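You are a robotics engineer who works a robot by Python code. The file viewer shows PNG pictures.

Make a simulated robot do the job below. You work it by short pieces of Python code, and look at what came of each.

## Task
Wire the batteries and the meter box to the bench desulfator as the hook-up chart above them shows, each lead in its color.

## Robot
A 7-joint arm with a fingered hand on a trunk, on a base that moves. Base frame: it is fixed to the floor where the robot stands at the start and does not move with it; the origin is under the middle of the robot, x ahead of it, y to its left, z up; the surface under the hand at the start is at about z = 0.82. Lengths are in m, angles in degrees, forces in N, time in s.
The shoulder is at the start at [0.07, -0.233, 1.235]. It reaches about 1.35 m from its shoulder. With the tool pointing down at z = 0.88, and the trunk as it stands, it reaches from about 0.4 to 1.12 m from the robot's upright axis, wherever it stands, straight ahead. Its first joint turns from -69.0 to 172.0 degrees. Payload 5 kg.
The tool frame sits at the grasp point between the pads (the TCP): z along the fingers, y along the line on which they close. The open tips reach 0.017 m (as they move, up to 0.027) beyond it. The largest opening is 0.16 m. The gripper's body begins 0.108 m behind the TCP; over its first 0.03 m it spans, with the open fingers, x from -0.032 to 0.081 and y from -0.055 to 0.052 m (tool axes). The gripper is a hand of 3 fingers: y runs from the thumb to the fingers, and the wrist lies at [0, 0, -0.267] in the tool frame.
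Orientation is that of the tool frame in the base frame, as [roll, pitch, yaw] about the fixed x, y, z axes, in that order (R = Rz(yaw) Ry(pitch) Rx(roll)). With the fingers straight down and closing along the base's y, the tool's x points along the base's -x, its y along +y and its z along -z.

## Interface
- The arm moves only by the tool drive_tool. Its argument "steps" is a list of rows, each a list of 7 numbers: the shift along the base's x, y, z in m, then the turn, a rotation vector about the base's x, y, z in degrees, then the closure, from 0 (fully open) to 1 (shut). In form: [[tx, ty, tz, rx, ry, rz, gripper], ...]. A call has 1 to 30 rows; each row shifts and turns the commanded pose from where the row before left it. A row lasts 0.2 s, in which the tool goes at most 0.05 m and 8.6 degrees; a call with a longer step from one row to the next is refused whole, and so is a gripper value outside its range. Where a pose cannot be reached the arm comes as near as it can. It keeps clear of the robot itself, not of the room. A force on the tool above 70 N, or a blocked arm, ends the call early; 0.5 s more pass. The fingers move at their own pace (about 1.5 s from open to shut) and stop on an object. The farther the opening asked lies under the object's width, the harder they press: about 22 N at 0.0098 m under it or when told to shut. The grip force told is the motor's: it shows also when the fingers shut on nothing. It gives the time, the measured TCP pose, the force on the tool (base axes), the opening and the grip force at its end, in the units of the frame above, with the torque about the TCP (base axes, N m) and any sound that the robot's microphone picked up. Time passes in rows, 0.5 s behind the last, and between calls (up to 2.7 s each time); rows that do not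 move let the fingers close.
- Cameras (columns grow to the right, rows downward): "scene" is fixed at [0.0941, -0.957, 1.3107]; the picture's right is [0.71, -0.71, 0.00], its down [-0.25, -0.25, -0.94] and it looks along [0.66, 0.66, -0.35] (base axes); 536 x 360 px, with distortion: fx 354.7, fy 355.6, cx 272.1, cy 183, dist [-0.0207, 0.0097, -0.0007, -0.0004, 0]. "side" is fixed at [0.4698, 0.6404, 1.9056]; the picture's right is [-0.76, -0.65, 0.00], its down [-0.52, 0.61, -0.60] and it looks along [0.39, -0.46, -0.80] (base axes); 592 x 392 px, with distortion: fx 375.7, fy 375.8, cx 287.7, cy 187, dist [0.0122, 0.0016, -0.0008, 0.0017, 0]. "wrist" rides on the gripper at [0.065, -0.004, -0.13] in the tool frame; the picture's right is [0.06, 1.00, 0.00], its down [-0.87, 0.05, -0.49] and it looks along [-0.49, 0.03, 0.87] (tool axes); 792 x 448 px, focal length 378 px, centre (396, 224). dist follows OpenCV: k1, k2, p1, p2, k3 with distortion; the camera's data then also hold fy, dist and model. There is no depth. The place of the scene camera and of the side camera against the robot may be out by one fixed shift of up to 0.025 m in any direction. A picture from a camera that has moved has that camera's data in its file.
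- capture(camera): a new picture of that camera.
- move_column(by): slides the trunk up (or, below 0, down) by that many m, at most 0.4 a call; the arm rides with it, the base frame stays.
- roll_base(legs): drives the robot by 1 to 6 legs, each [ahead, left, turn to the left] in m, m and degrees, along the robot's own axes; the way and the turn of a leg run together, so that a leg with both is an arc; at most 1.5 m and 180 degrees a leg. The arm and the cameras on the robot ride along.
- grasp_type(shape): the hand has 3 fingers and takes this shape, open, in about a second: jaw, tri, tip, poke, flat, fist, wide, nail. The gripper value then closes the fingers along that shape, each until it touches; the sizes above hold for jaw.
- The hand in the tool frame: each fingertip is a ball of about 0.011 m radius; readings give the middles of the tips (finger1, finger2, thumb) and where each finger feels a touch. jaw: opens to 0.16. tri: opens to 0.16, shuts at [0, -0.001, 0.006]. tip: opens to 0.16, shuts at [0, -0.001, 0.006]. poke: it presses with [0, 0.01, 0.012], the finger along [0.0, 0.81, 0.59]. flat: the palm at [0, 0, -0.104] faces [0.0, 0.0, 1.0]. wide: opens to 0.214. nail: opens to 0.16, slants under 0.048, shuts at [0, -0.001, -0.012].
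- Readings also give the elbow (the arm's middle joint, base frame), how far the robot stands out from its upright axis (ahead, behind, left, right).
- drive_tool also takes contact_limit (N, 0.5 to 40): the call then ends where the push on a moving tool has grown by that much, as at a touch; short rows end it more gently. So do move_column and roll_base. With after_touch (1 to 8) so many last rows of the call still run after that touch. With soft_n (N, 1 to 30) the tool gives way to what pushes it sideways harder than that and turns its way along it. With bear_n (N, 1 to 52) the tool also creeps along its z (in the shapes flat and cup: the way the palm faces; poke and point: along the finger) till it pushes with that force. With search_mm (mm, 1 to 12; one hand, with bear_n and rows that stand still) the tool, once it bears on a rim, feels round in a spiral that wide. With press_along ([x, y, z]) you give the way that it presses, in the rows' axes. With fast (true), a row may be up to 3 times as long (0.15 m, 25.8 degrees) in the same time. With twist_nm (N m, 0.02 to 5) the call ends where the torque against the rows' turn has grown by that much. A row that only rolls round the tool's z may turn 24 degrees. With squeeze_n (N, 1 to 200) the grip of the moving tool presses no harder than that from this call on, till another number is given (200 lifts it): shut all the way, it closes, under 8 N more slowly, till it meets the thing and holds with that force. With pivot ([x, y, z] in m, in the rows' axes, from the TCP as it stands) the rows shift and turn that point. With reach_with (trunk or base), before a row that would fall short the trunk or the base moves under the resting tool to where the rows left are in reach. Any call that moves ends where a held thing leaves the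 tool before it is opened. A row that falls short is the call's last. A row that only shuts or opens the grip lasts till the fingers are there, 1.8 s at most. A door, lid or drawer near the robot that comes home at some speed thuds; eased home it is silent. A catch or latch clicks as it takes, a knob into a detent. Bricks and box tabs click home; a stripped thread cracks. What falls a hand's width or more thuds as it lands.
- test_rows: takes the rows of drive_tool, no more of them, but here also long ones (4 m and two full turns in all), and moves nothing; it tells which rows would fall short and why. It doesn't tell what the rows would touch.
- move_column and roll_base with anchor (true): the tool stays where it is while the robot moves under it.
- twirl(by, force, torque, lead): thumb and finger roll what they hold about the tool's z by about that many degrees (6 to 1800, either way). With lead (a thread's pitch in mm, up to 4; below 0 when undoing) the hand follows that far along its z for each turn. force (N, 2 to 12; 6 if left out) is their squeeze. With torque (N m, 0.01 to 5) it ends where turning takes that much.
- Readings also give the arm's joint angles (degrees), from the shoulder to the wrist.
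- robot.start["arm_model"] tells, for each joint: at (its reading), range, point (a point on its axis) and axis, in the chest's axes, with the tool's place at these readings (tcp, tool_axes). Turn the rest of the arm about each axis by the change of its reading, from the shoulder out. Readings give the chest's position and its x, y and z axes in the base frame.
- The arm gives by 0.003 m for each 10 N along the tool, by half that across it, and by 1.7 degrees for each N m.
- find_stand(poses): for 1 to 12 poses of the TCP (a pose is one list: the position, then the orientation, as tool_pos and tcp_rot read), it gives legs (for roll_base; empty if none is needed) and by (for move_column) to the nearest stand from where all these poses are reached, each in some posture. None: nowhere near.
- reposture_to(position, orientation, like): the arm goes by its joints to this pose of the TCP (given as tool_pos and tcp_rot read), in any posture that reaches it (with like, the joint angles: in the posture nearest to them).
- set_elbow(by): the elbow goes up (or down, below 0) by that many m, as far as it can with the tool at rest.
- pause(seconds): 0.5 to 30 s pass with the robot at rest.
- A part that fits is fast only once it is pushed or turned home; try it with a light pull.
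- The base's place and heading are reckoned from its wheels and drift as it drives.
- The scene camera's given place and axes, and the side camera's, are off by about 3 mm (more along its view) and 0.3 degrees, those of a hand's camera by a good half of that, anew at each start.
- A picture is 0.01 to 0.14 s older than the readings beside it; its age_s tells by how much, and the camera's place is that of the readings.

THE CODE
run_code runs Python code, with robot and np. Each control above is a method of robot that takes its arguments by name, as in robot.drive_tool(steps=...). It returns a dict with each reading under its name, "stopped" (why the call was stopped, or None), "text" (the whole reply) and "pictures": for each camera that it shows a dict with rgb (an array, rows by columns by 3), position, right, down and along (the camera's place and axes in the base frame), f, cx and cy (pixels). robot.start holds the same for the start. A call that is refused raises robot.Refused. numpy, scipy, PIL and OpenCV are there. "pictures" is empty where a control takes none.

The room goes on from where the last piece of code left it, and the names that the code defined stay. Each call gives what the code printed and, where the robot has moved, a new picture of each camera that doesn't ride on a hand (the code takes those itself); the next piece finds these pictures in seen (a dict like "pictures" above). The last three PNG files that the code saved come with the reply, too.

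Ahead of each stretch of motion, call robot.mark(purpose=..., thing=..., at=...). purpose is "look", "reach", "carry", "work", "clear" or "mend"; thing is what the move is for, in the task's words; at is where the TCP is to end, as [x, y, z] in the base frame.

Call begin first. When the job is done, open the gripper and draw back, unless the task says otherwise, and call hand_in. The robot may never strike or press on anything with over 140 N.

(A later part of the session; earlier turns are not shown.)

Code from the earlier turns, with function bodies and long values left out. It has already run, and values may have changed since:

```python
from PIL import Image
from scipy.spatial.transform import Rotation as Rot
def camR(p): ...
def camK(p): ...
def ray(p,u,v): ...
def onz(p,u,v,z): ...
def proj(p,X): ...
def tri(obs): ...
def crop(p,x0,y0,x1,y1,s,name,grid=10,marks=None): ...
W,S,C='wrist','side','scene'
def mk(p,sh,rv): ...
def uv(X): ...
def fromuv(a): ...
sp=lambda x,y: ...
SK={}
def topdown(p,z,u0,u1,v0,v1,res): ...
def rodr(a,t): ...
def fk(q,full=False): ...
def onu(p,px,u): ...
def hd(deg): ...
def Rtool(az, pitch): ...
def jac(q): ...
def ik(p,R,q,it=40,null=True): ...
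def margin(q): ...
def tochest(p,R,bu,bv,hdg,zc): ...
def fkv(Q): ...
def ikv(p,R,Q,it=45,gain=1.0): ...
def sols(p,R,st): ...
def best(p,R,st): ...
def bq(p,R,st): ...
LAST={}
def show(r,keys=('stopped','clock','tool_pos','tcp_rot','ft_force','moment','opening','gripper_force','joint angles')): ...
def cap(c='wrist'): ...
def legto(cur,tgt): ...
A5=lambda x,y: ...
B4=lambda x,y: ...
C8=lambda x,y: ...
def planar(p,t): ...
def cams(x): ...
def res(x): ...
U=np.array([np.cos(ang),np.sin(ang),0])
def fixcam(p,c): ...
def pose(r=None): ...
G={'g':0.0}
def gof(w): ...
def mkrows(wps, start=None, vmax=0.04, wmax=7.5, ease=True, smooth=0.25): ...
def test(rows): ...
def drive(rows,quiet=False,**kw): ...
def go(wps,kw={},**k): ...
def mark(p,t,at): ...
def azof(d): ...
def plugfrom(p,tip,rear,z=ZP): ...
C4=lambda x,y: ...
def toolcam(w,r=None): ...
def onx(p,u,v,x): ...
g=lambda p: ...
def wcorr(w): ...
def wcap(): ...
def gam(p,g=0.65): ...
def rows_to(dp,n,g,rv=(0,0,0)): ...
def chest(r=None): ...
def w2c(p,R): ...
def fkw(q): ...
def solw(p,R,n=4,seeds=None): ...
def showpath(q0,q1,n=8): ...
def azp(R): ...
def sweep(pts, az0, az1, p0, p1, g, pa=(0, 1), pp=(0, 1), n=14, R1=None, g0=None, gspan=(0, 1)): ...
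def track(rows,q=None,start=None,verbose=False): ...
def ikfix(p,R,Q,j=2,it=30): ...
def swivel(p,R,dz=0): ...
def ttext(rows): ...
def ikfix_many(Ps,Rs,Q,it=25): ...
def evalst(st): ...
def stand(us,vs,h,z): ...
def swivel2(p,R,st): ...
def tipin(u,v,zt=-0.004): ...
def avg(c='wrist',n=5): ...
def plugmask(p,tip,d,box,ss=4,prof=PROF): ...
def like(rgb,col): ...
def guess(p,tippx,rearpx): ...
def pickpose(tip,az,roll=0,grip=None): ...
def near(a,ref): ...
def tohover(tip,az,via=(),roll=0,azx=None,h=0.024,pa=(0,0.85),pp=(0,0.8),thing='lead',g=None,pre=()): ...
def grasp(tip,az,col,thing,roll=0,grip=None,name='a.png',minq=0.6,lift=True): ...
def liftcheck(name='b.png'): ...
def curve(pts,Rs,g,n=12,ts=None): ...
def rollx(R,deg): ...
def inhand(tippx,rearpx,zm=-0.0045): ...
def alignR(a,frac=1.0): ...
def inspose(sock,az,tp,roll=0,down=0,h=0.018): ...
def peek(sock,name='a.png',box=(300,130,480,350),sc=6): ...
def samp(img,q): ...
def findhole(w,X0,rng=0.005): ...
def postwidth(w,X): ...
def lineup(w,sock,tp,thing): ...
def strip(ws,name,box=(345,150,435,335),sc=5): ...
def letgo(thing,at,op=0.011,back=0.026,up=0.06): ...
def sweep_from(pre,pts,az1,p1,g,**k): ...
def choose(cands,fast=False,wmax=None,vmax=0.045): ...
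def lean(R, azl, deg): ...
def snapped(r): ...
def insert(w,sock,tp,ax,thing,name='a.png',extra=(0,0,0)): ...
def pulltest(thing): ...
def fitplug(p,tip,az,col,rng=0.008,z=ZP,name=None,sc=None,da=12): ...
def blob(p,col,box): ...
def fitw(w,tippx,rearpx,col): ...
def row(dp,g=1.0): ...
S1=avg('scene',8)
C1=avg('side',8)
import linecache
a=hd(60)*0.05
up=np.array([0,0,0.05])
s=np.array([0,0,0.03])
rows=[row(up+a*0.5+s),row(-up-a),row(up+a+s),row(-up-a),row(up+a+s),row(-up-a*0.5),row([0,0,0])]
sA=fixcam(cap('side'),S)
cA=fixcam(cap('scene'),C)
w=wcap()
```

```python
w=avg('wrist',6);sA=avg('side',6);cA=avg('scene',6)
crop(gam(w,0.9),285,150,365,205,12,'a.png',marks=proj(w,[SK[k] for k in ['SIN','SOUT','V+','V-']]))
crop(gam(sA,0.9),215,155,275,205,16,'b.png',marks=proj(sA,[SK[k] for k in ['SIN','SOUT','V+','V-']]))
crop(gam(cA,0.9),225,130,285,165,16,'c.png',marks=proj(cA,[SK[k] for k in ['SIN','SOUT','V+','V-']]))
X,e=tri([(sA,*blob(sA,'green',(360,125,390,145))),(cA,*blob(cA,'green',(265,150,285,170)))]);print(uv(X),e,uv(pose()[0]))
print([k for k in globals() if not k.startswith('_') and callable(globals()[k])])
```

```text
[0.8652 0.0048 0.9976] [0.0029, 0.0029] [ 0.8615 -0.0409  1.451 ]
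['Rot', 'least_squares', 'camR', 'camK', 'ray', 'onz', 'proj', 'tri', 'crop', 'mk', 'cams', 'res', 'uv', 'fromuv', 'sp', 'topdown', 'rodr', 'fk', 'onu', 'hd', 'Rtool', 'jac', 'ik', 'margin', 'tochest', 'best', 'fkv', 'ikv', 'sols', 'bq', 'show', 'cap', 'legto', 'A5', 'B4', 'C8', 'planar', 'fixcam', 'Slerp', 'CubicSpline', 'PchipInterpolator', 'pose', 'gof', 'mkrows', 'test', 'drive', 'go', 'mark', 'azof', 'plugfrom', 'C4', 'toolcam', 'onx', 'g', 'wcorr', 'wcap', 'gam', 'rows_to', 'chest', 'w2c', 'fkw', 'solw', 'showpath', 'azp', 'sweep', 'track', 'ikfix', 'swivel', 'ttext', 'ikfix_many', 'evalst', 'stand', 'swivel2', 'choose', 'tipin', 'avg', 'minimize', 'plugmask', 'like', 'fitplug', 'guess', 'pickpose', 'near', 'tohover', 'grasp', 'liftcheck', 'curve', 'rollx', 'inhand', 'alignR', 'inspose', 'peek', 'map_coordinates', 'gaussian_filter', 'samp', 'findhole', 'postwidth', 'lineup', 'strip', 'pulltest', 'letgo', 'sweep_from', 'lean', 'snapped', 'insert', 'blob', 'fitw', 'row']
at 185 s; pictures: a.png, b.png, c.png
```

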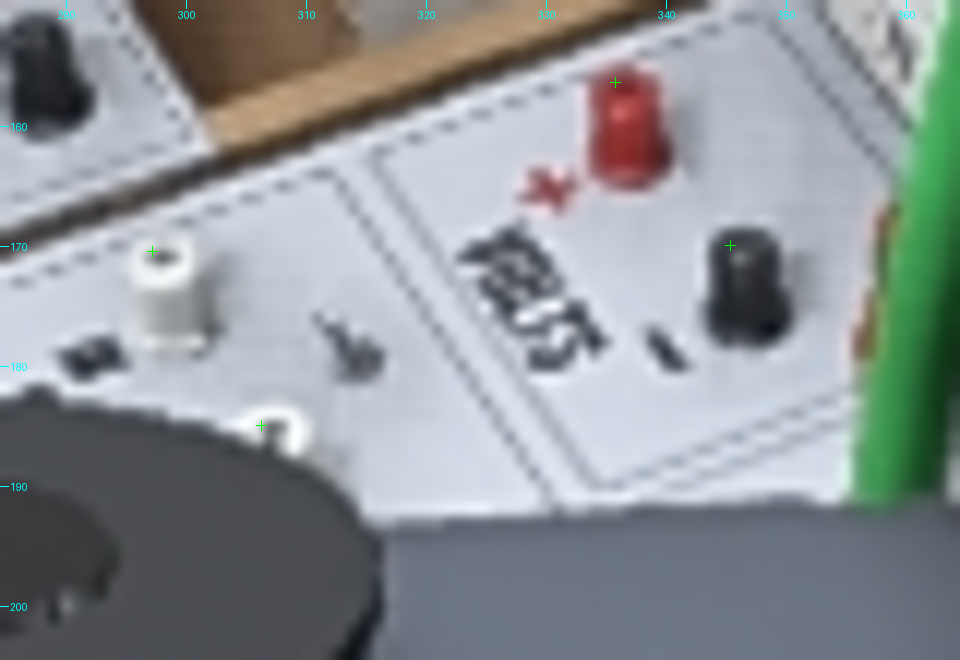

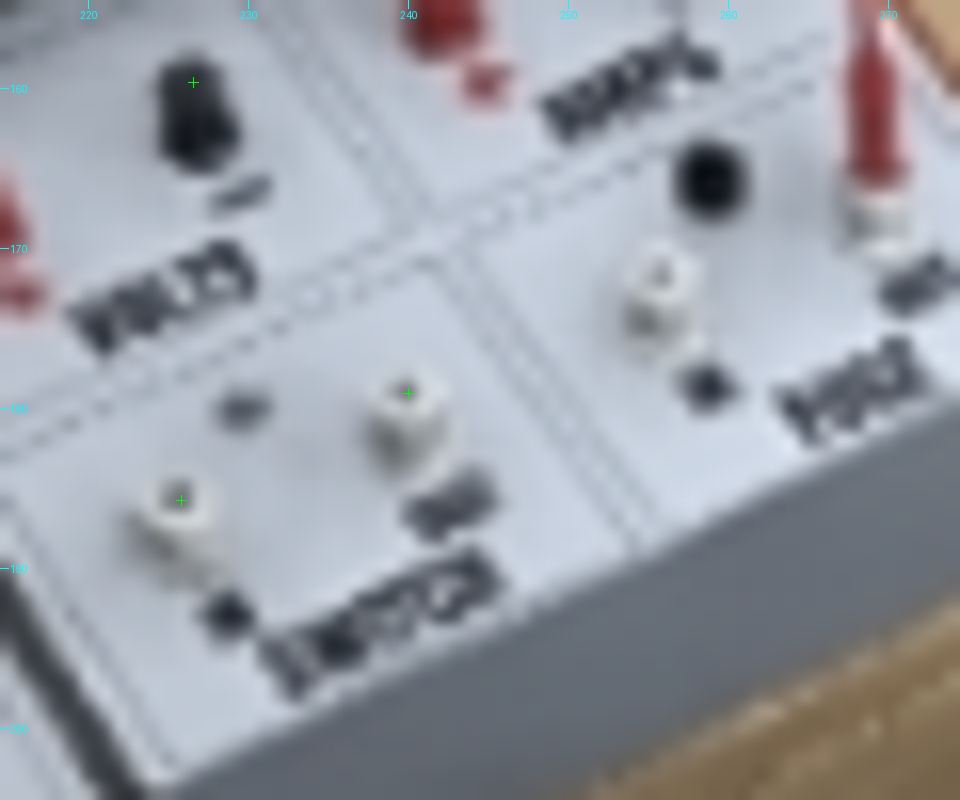

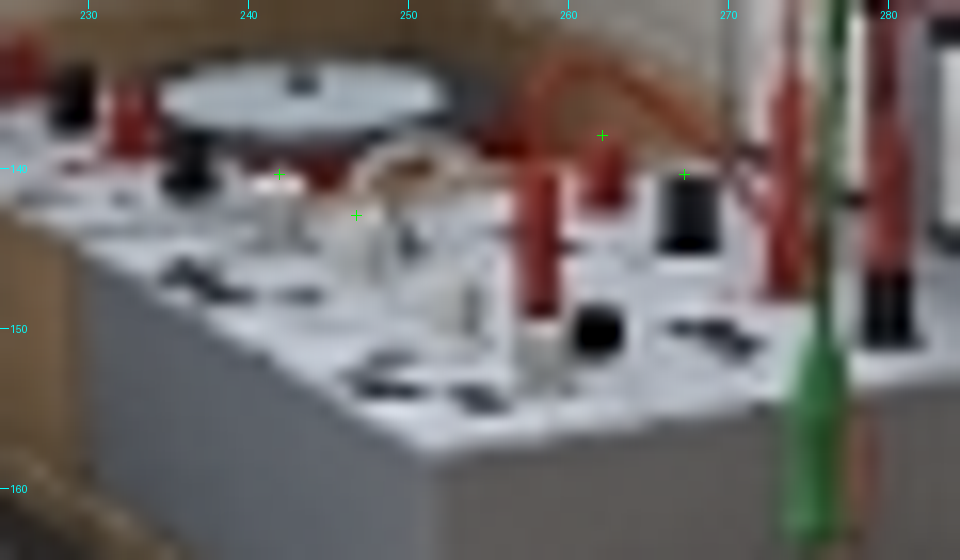

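```python
tp,ax=inhand((385.8,296.0),(393.5,177),zm=-0.004)
pi_,Ri=inspose(SK['V+'],0,tp,roll=-1.0,down=7,h=0.018);print(uv(Ri@ax))
p,R=pose()
c=[curve([p,fromuv([0.97,0.06,1.385]),fromuv([1.003,0.095,1.30]),fromuv([1.005,0.19,1.21]),fromuv([1.03,0.38,1.10]),pi_+[0,0,0.05]-U*0.008,pi_],[R,Rtool(a0,68),Rtool(a1,72),Rtool(a2,80),Ri,Ri],1.0,n=24,ts=[0,0.2,0.4,0.66,0.9,1]) for a0,a1,a2 in [(45,38,20),(40,30,15)]]
rows=choose(c,vmax=0.036);mark('carry','green lead',pi_);r=drive(rows)
w=peek('V+');Image.fromarray(gam(w,0.8)['rgb']).save('b.png')
```

```text
tip [-0.0406 -0.0012 -0.0041] skew y -0.1  z -0.1 deg
[-0.1241 -0.0164 -0.9921]
0 26 [ 48.  26. -79.  72.  60. -54. 132.] 0.0 0.0316 would fall short: row 9, 10, 11, 12, 13, 14, 15, 16, 17, 18, 19, 20, 21 (row 9: joint 3, 7 at its en
1 26 [ 48.  26. -79.  72.  60. -54. 132.] 0.0 0.0478 would fall short: row 5, 8, 9, 10, 11, 12, 13, 14, 15, 16, 17, 18, 19, 20, 21, 22 (row 5: joint 1, 7
Traceback (most recent call last):
  File "code82", line 5, in <module>
    rows=choose(c,vmax=0.036);mark('carry','green lead',pi_);r=drive(rows)
  File "code58", line 11, in choose
    if not res[0][0]: raise RuntimeError('no path')
                      ^^^^^^^^^^^^^^^^^^^^^^^^^^^^^
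RuntimeError: no path
at 185 s; pictures: scene, side
```

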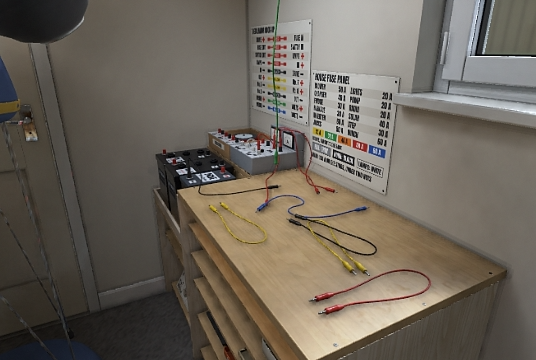

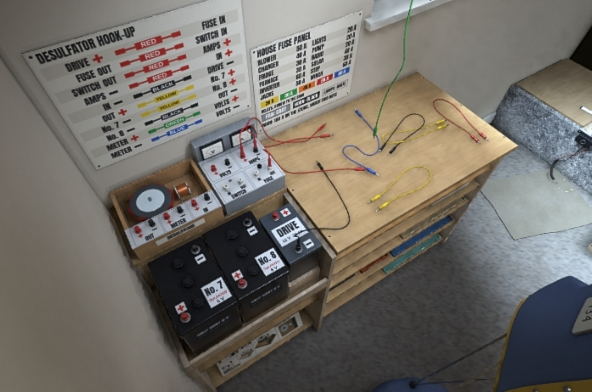

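```python
def rollz(R,deg): return Rot.from_rotvec(R[:,2]*np.radians(deg)).as_matrix()@R
p,R=pose()
def cand(a0,a1,a2,r0,r1,r2,p0=68,p1=72,p2=80):
    return curve([p,fromuv([0.97,0.06,1.385]),fromuv([1.008,0.09,1.30]),fromuv([1.005,0.19,1.21]),fromuv([1.03,0.38,1.10]),pi_+[0,0,0.05]-U*0.008,pi_],[R,rollz(Rtool(a0,p0),r0),rollz(Rtool(a1,p1),r1),rollz(Rtool(a2,p2),r2),Ri,Ri],1.0,n=24,ts=[0,0.2,0.4,0.66,0.9,1])
c=[cand(55,52,30,0,0,0),cand(60,60,40,0,0,0),cand(55,50,30,-10,-12,-8),cand(55,50,30,0,0,0,72,80,85),cand(50,40,25,-15,-20,-12)]
try: rows=choose(c,vmax=0.036)
except Exception as e: print(e)
```

```text
0 26 [ 47.  26. -78.  72.  60. -54. 131.] 0.0 0.0119 would fall short: row 11, 12 (row 11: joint 3, 7 at its end (1 is at the shoulder); short by 0.012 m
1 26 [ 46.  26. -76.  72.  60. -52. 130.] 0.0 0.0019 every row is in reach
2 26 [ 50.  27. -83.  72.  60. -57. 135.] 4.5 0.0 every row is in reach
3 26 [ 48.  26. -79.  72.  60. -54. 132.] 0.0 0.0051 every row is in reach
4 26 [ 51.  27. -85.  72.  60. -58. 136.] 4.6 0.0 every row is in reach
-> take 4
at 185 s; pictures: scene, side
```

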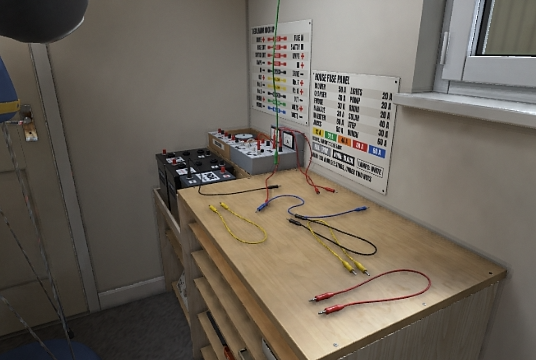

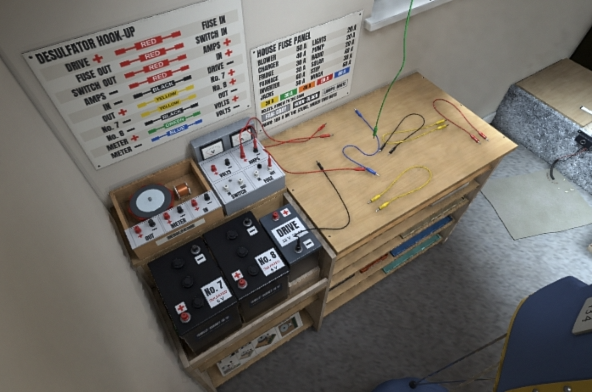

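```python
rows=choose([cand(55,50,28,-6,-8,-3,72,78,83),cand(55,50,30,-10,-12,-4,72,78,83)],vmax=0.036)
mark('carry','green lead',pi_);r=drive(rows)
w=peek('V+');Image.fromarray(gam(w,0.8)['rgb']).save('b.png')
```

```text
0 26 [ 49.  27. -82.  72.  60. -56. 134.] 4.1 0.0 every row is in reach
1 26 [ 49.  27. -82.  72.  60. -56. 134.] 4.5 0.0 every row is in reach
-> take 1
stopped: None | clock: 190.6 | tool_pos: [1.1918, 0.1593, 0.9748] | tcp_rot: [171.5, -82.9, -9.3] | ft_force: [0.0, 0.1, -0.3] | moment: [0.03, 0.03, 0.02] | opening: 0.001 | gripper_force: 12.0 | joint angles: [59.5, 28.7, -100.8, 73.6, 59.5, -66.4, 147.3]
   * touch: [[0.0114, 0.0034, -0.0034], [-0.0158, 0.0039, -0.005], [-0.005, -0.0063, -0.0014]]
   * joints allow a turn about the tool's z of: [90.0, -360.0]
at 191 s; pictures: scene, side, a.png, b.png
```

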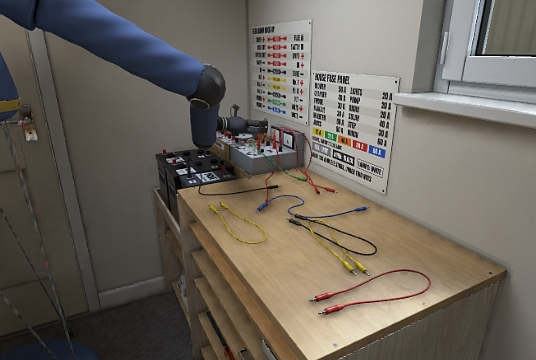

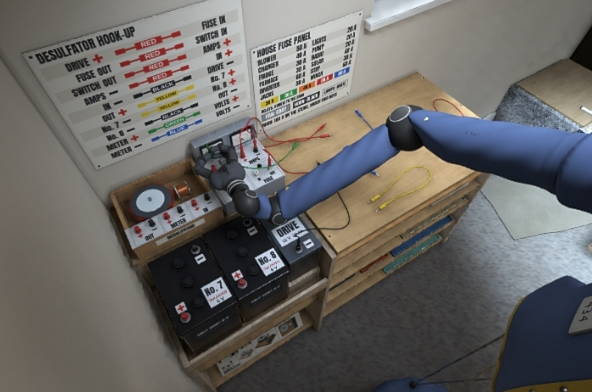

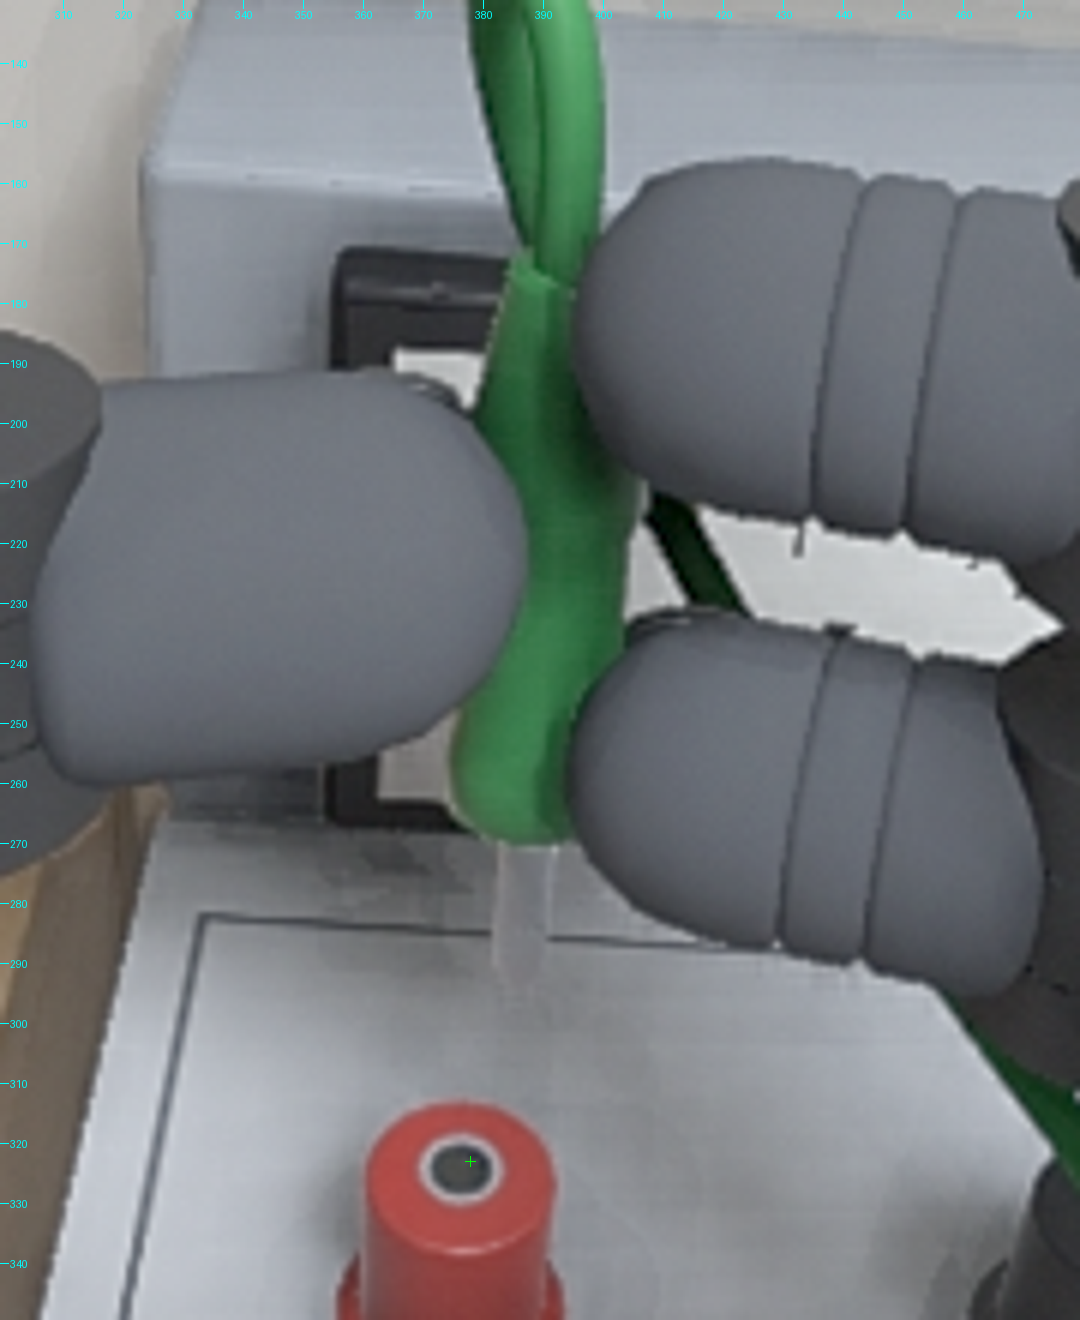

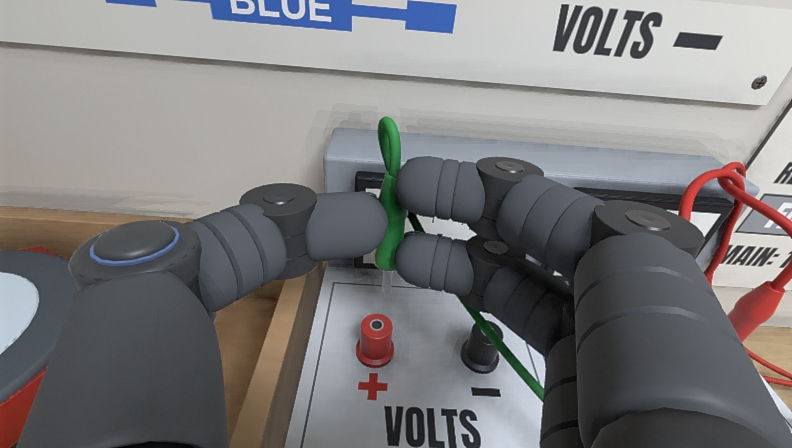

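```python
tp,ax=inhand((386.0,296.3),(393.3,177),zm=-0.004)
ok=insert(w,'V+',tp,ax,'green lead')
sA=avg('side',5);cA=avg('scene',5)
crop(gam(sA,0.8),255,115,345,190,11,'b.png')
crop(gam(cA,0.8),240,125,345,205,10,'c.png')
```

```text
tip [-0.0406 -0.0011 -0.0042] skew y 0.1  z -0.4 deg
hole [-0.5  0.9  0. ] q 68 post [14.17  0.12] 0.17
shift [ -0.6   3.6 -15. ]
stopped: None | clock: 193.2 | tool_pos: [1.1884, 0.163, 0.9521] | tcp_rot: [171.7, -83.1, -9.6] | ft_force: [1.2, 1.2, 0.4] | moment: [0.03, -0.04, 0.0] | opening: 0.0005 | gripper_force: 12.2 | joint angles: [57.7, 27.4, -100.4, 71.1, 59.9, -65.0, 147.8]
   * touch: [[0.0124, 0.0032, -0.0035], [-0.0148, 0.0052, -0.0028], [-0.0029, -0.0061, -0.0021]]
   * joints allow a turn about the tool's z of: [90.0, -360.0]
stopped: stopped in row 8: the force on the tool changed by as much as was asked; the commanded pose now lies on the row's line, as far along as the tool got | clock: 195.9 | tool_pos: [1.1873, 0.1634, 0.9359] | tcp_rot: [171.3, -83.0, -9.1] | ft_force: [0.4, -1.6, 2.8] | moment: [-0.01, 0.08, 0.01] | opening: 0.0011 | gripper_force: 16.8 | joint angles: [56.8, 26.8, -100.3, 69.8, 59.5, -64.3, 148.7]
   * touch: [[0.0109, 0.0023, -0.0035], [-0.0168, 0.0045, -0.0026], [-0.0053, -0.0058, -0.0022]]
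   * joints allow a turn about the tool's z of: [90.0, -360.0]
   * heard: snap
   * stopped in row 8: the force on the tool changed by as much as was asked; the commanded pose now lies on the row's line, as far along as the tool got
SNAP
at 196 s; pictures: scene, side, a.png, b.png, c.png
```

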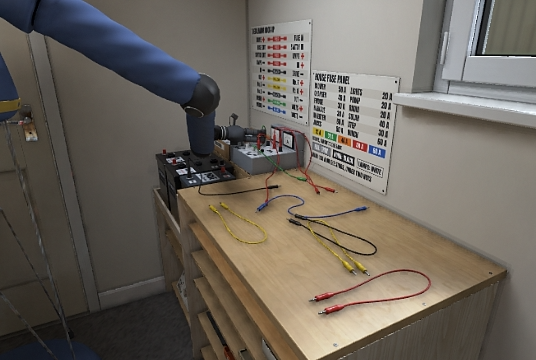

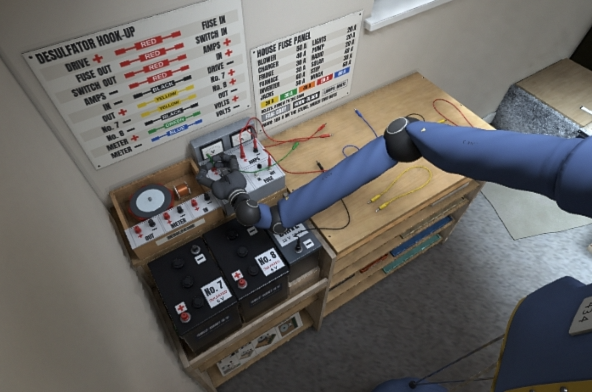

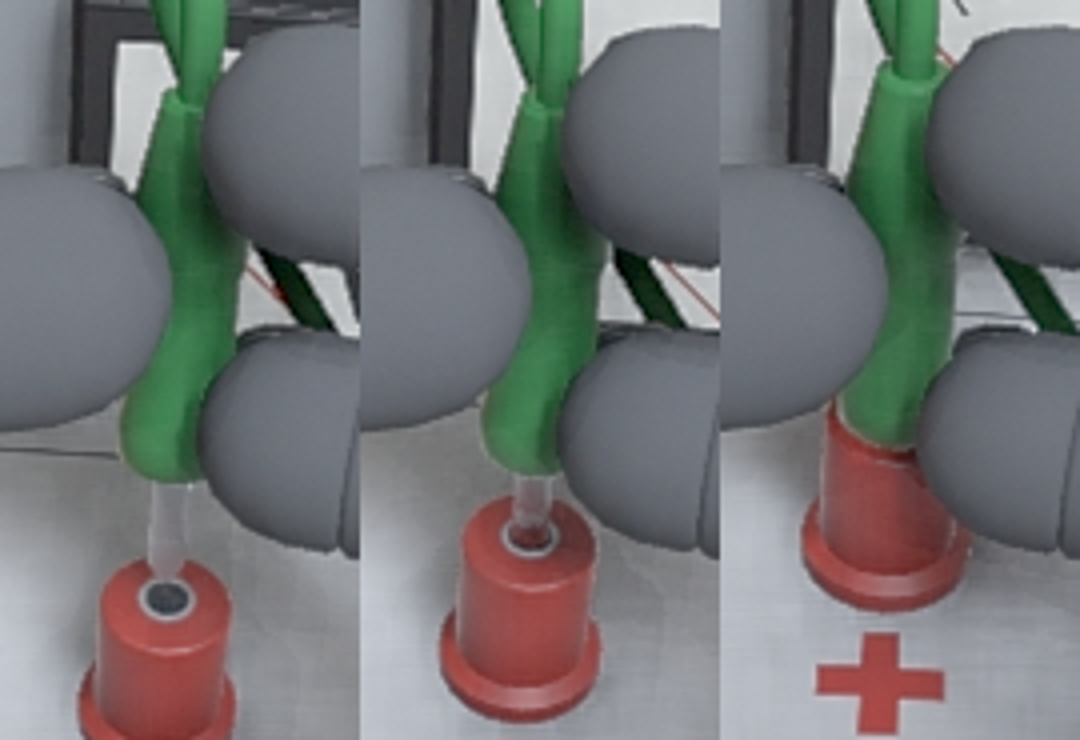

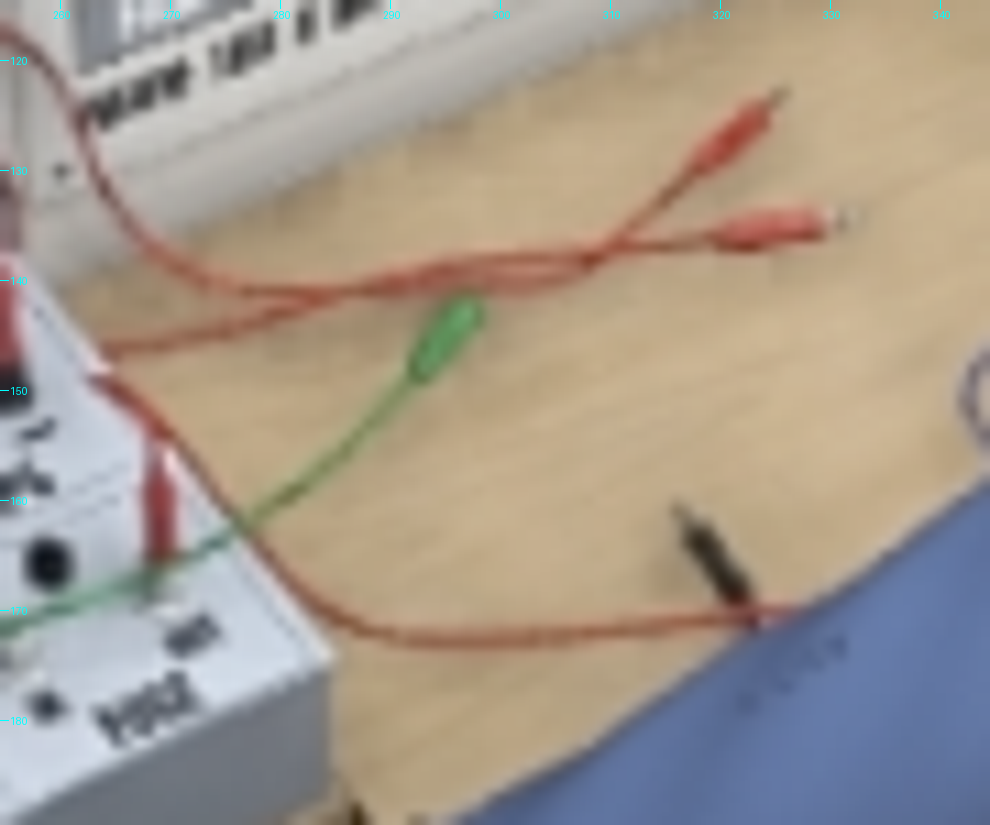

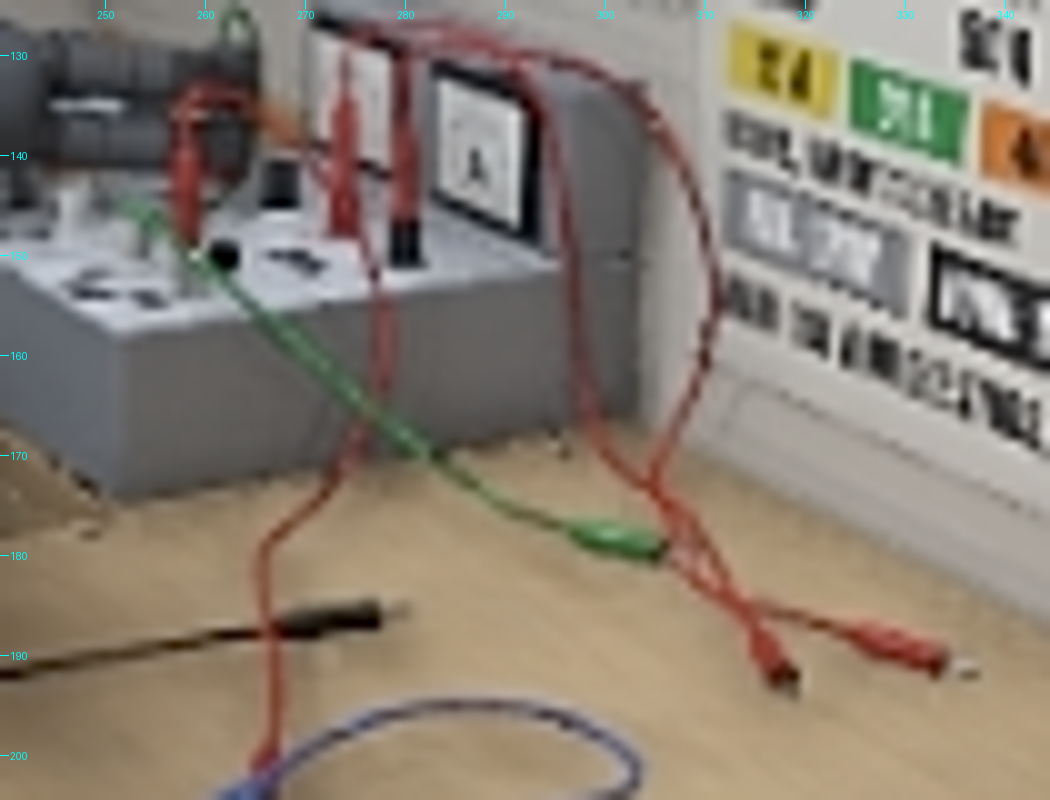

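```python
tG,aG,q=fitplug(sA,*guess(sA,(299.8,138.8),(291.8,149.3)),'green',name='c.png');print(uv(tG),aG,q)
print(uv(tri([(sA,295,145.3),(cA,301,178.3)])[0]))
pulltest('green lead')
OPEN=0.017
pg,_=pickpose(tG,aG)
pre=letgo('green lead',pg+[0,0,0.024])
c=[tohover(tG,aG,via=[fromuv([0.97,0.40,1.06]),fromuv([0.99,0.22,0.99])],azx=120,pre=pre,pa=pa,pp=pp)[0] for pa,pp in [((0,0.75),(0.1,0.85)),((0,0.65),(0.2,0.85))]]
rows=choose(c);r=drive(rows)
w=wcap();crop(gam(w,0.7),300,110,520,330,5,'a.png',marks=proj(w,[tG,tG-hd(aG)*0.055]));Image.fromarray(gam(w,0.8)['rgb']).save('b.png')
```

```text
[1.0896 0.1541 0.828 ] -66.15538599522681 0.99
[1.0764 0.1831 0.8297]
pull [0.3, -0.7, -5.7] rose 0.0002 None
0 24 [  83.   40. -116.   52.  -62.   13.  110.] 4.8 0.0 every row is in reach
1 25 [  83.   40. -118.   53.  -61.   14.  111.] 8.7 0.0 every row is in reach
-> take 1
stopped: None | clock: 203.5 | tool_pos: [1.0799, -0.1467, 0.8466] | tcp_rot: [-179.9, -0.3, 96.1] | ft_force: [-0.5, 0.5, 0.0] | moment: [-0.02, -0.02, 0.0] | opening: 0.0174 | gripper_force: 0.2 | joint angles: [87.8, 40.9, -124.1, 57.3, -57.9, 16.8, 114.7]
   * joints allow a turn about the tool's z of: [70.0, -300.0]
at 203 s; pictures: scene, side, c.png, a.png, b.png
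```

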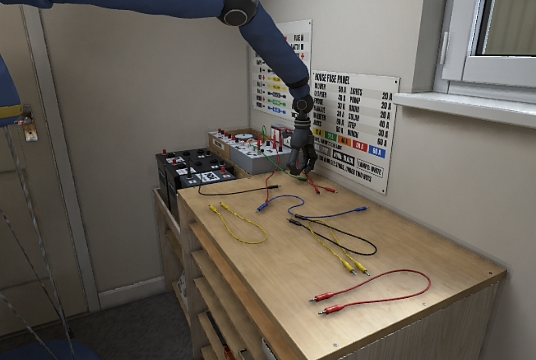

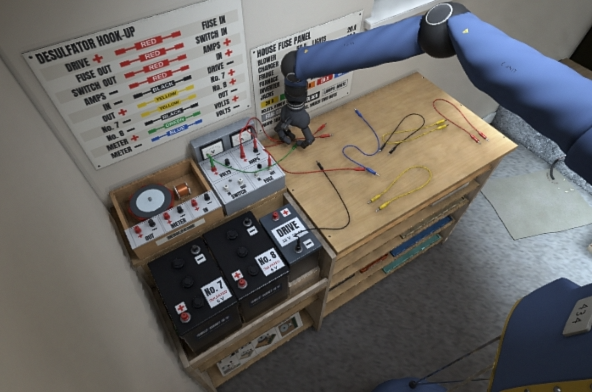

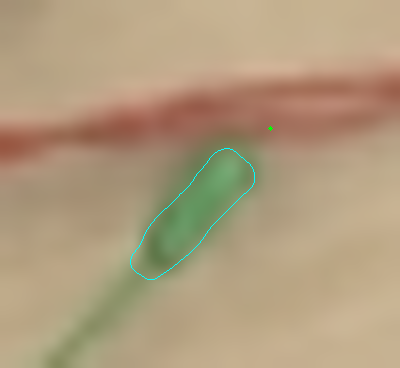

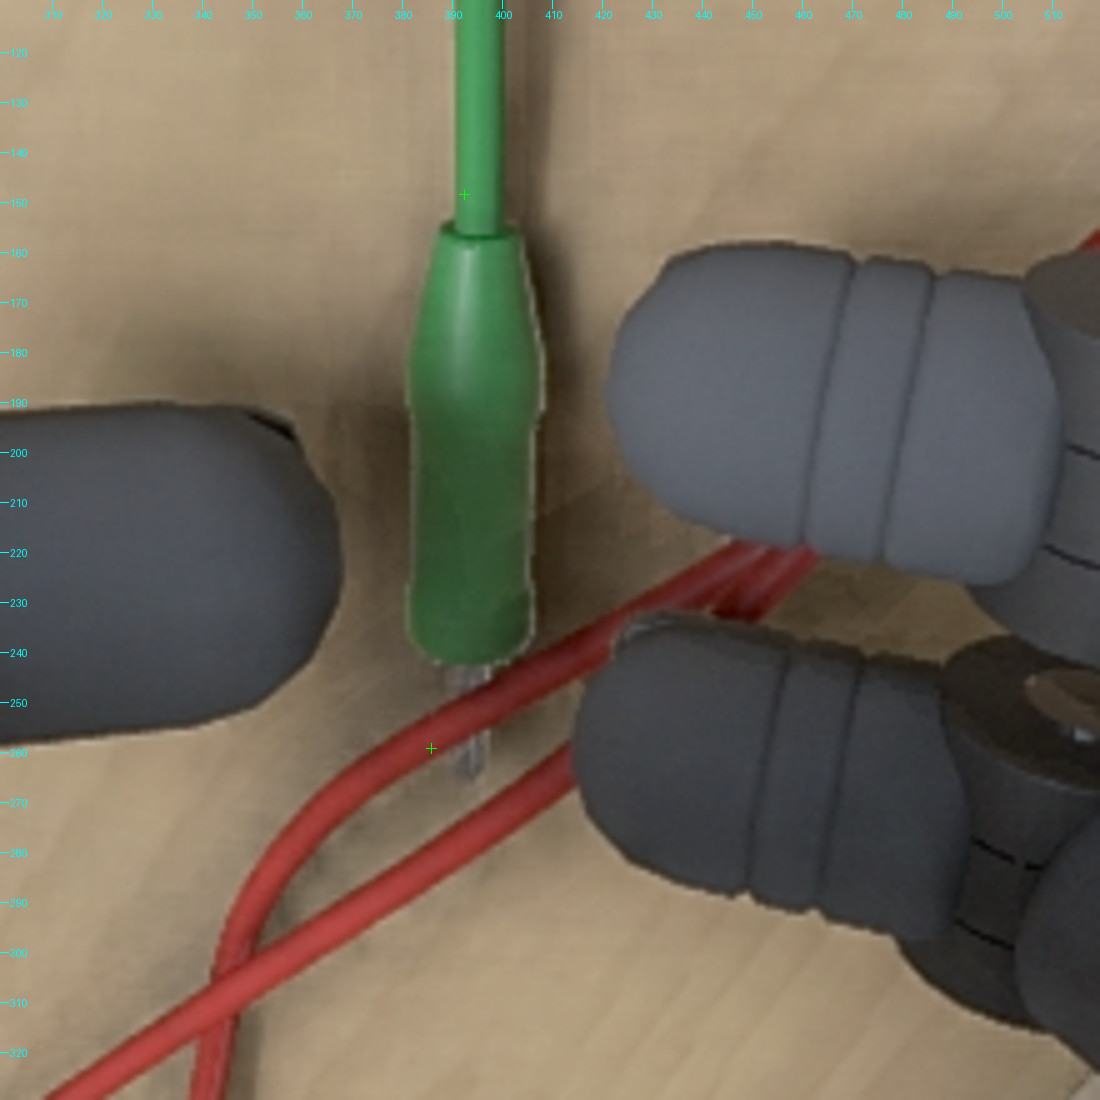

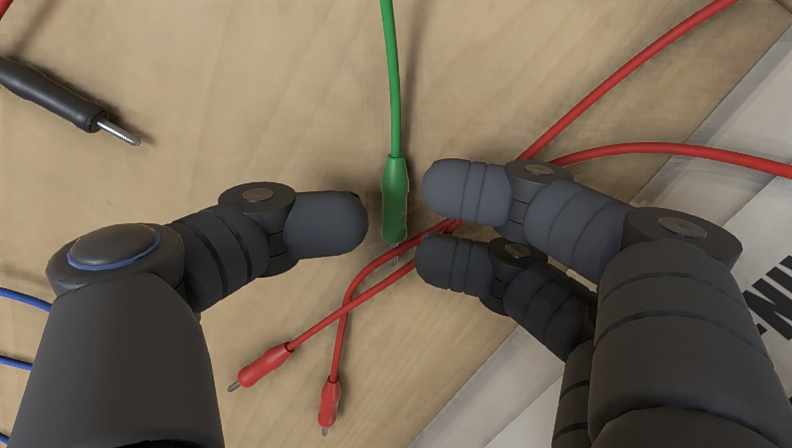

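```python
w=avg('wrist',3)
tG,aG=fitw(w,(393.3,266),(395.2,156),'green')
pg,Rg=pickpose(tG,aG)
print(LAST.keys());print({k:LAST[k] for k in LAST if 'tip' in k or 'finger' in k})
def curvetri(w,pts,s,poly):
    poly=np.array(poly,float);out=[]
    pp=np.concatenate([np.linspace(poly[i],poly[i+1],30) for i in range(len(poly)-1)])
    for q in pts:
        best=min(((np.min(np.linalg.norm(pp-proj(s,onz(w,*q,z)),axis=1)),z) for z in np.arange(0.823,0.93,0.0005)))
        X=onz(w,*q,best[1]);out.append(X);print(q,'err',round(best[0],2),'z',round(best[1],4),'tool',np.round(Rg.T@(X-pg)*1000,1))
    return out
print('to Re');curvetri(w,[(345,310),(365,268),(395,251),(420,237),(450,221),(525,158),(600,92)],cA,[(317,191),(313,184),(309,178),(305,173),(299,167),(297,155),(295,140)])
print('to Rc');curvetri(w,[(345,310),(380,282),(414,260),(455,229),(555,162),(640,148)],cA,[(324,187),(315,185),(308,182),(305,176),(306,170),(310,161),(311,152),(308,141)])
for z in (0.825,0.832,0.838):
    print(z,[np.round((Rg.T@(onz(w,*q,z)-pg))[:2]*1000,1) for q in [(395,251),(420,237),(450,221),(414,260),(455,229)]])
```

```text
green [1.0939 0.1528 0.828 ] -63.8 0.76
dict_keys(['stopped', 'text', 'clock', 'tool_pos', 'tcp_rot', 'ft_force', 'moment', 'opening', 'gripper_force', 'shape', 'fingertips', 'joint angles', 'elbow', 'trunk travel left (down, up)', 'robot x, y, heading', 'stands out', 'chest position', 'chest axes', 'pictures', 'cut short', "joints allow a turn about the tool's z of", 'stopped in row 6', 'mean force', 'touch', 'stopped in row 10', 'heard', 'stopped in row 8'])
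{'fingertips': [[0.0147, 0.0178, -0.0117], [-0.0152, 0.0193, -0.0115], [0.0003, -0.0211, -0.0134]]}
to Re
(345, 310) err 0.03 z 0.8315 tool [-66.  -24.4  -9.5]
(365, 268) err 0.01 z 0.8655 tool [-14.7 -10.9 -43.5]
(395, 251) err 0.06 z 0.8595 tool [-11.   -0.  -37.5]
(420, 237) err 0.04 z 0.8535 tool [ -8.3   9.6 -31.5]
(450, 221) err 0.06 z 0.846 tool [ -5.1  21.8 -24. ]
(525, 158) err 0.04 z 0.8435 tool [ 20.9  47.7 -21.5]
(600, 92) err 0.03 z 0.8425 tool [ 44.8  69.3 -20.5]
to Rc
(345, 310) err 0.06 z 0.8675 tool [-33.3 -18.8 -45.5]
(380, 282) err 0.06 z 0.86 tool [-25.3  -5.6 -38. ]
(414, 260) err 0.04 z 0.855 tool [-18.    7.6 -33. ]
(455, 229) err 0.06 z 0.8465 tool [ -8.4  24.1 -24.5]
(555, 162) err 0.08 z 0.831 tool [15.3 64.8 -9. ]
(640, 148) err 0.14 z 0.8405 tool [ 24.8  91.2 -18.5]
0.825 [array([-33.7,   0.4]), array([-25.5,  12.1]), array([-16.5,  25.5]), array([-38.8,   9.8]), array([-20.7,  28.2])]
0.832 [array([-29.1,   0.3]), array([-21.3,  11.4]), array([-12.7,  24.2]), array([-33.9,   9.3]), array([-16.7,  26.9])]
0.838 [array([-25.1,   0.2]), array([-17.6,  10.9]), array([-9.4, 23.2]), array([-29.8,   8.9]), array([-13.3,  25.7])]
at 203 s; pictures: none, as the robot has not moved
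```

```python
p,R=pose();mark('reach','green lead',pg)
b=Rg[:,0]*0.015
rv=Rot.from_matrix(Rg@R.T).as_rotvec(degrees=True);t1=pg+b;t1[2]=0.8240;dp=t1-p;dxy=dp*[1,1,0]
rows=rows_to(dxy*0.75+[0,0,dp[2]*0.2],1,G['g'],rv*0.75)+rows_to(dxy*0.25+[0,0,dp[2]*0.45],1,G['g'],rv*0.25)+rows_to([0,0,dp[2]*0.35],1,G['g'])+rows_to(-b,3,G['g'])
r=drive(rows,contact_limit=5)
w=wcap();crop(gam(w,0.7),300,110,520,330,5,'a.png')
```

```text
stopped: None | clock: 205.7 | tool_pos: [1.0847, -0.1516, 0.8231] | tcp_rot: [179.9, 0.3, 98.1] | ft_force: [0.0, 0.6, -0.3] | moment: [0.0, 0.02, 0.03] | opening: 0.0176 | gripper_force: 0.1 | joint angles: [85.8, 39.7, -124.1, 54.6, -56.8, 16.8, 112.0]
   * joints allow a turn about the tool's z of: [70.0, -290.0]
at 206 s; pictures: scene, side, a.png
```

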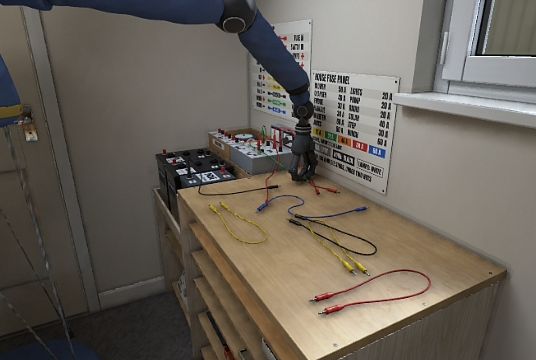

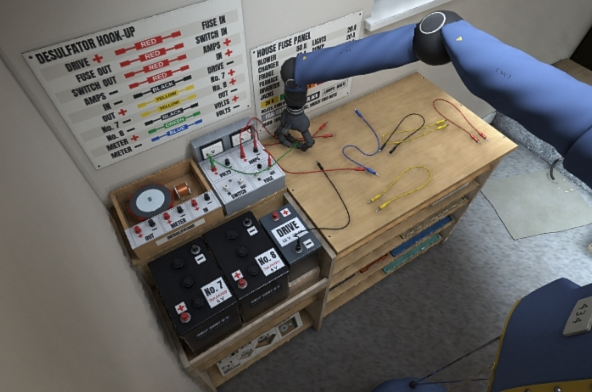

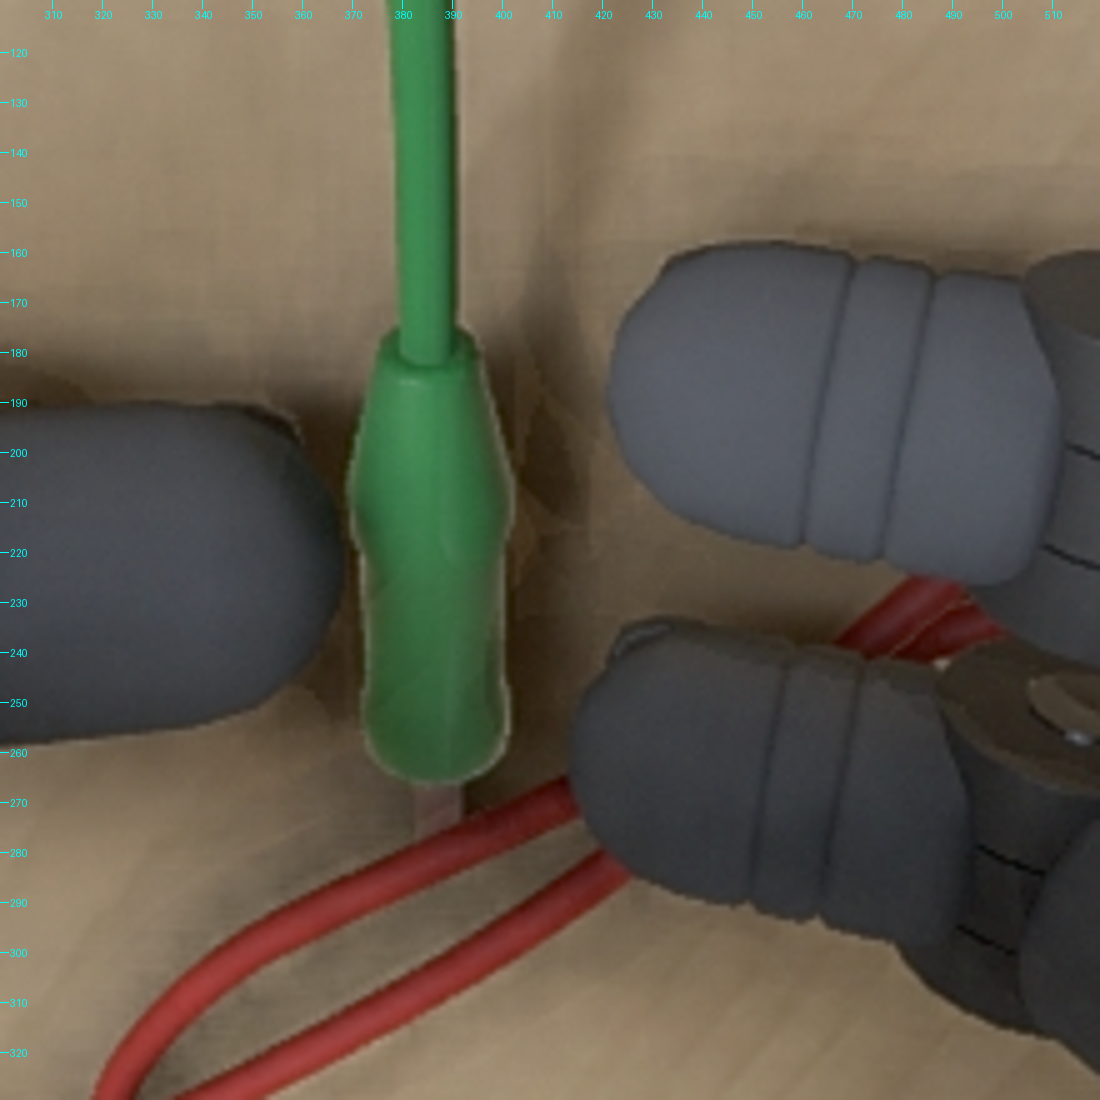

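```python
r=drive(rows_to([0,0,0],2,G['g'])+rows_to([0,0,0],1,1.0),bear_n=3.5,squeeze_n=5)
w1_=wcap();p,R=pose()
mark('carry','green lead',SK['M+']+[0,0,0.06])
r=drive(rows_to(R[:,0]*0.012+[0,0,0.004],1,1.0)+rows_to(R[:,0]*0.012+[0,0,0.008],1,1.0)+rows_to(R[:,0]*0.004+[0,0,0.014],1,1.0),squeeze_n=12)
w=wcap();strip([w1_,w],'b.png',box=(345,150,435,310),sc=6);Image.fromarray(gam(w,0.8)['rgb']).save('c.png')
```

```text
stopped: None | clock: 207.1 | tool_pos: [1.0826, -0.1511, 0.8227] | tcp_rot: [180.0, 0.4, 98.0] | ft_force: [0.6, 0.1, 2.8] | moment: [-0.06, -0.06, 0.02] | opening: 0.0057 | gripper_force: 4.8 | joint angles: [85.6, 39.7, -124.1, 54.6, -56.7, 16.6, 112.0]
   * mean force: [0.55, 0.13, 2.14]
   * touch: [[0.014, 0.0044, -0.0119], [-0.013, 0.0046, -0.0063], [-0.0002, -0.0066, -0.0111]]
   * joints allow a turn about the tool's z of: [70.0, -290.0]
stopped: None | clock: 208.2 | tool_pos: [1.0806, -0.1226, 0.8473] | tcp_rot: [180.0, 0.4, 98.0] | ft_force: [0.8, -1.0, -0.7] | moment: [0.0, -0.01, 0.0] | opening: 0.0042 | gripper_force: 11.7 | joint angles: [87.5, 40.2, -122.4, 58.8, -59.0, 14.4, 114.2]
   * touch: [[0.0144, 0.0047, -0.0121], [-0.0172, 0.0044, -0.0052], [0.0003, -0.0048, -0.0122]]
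   * joints allow a turn about the tool's z of: [70.0, -300.0]
at 209 s; pictures: scene, side, b.png, c.png
```

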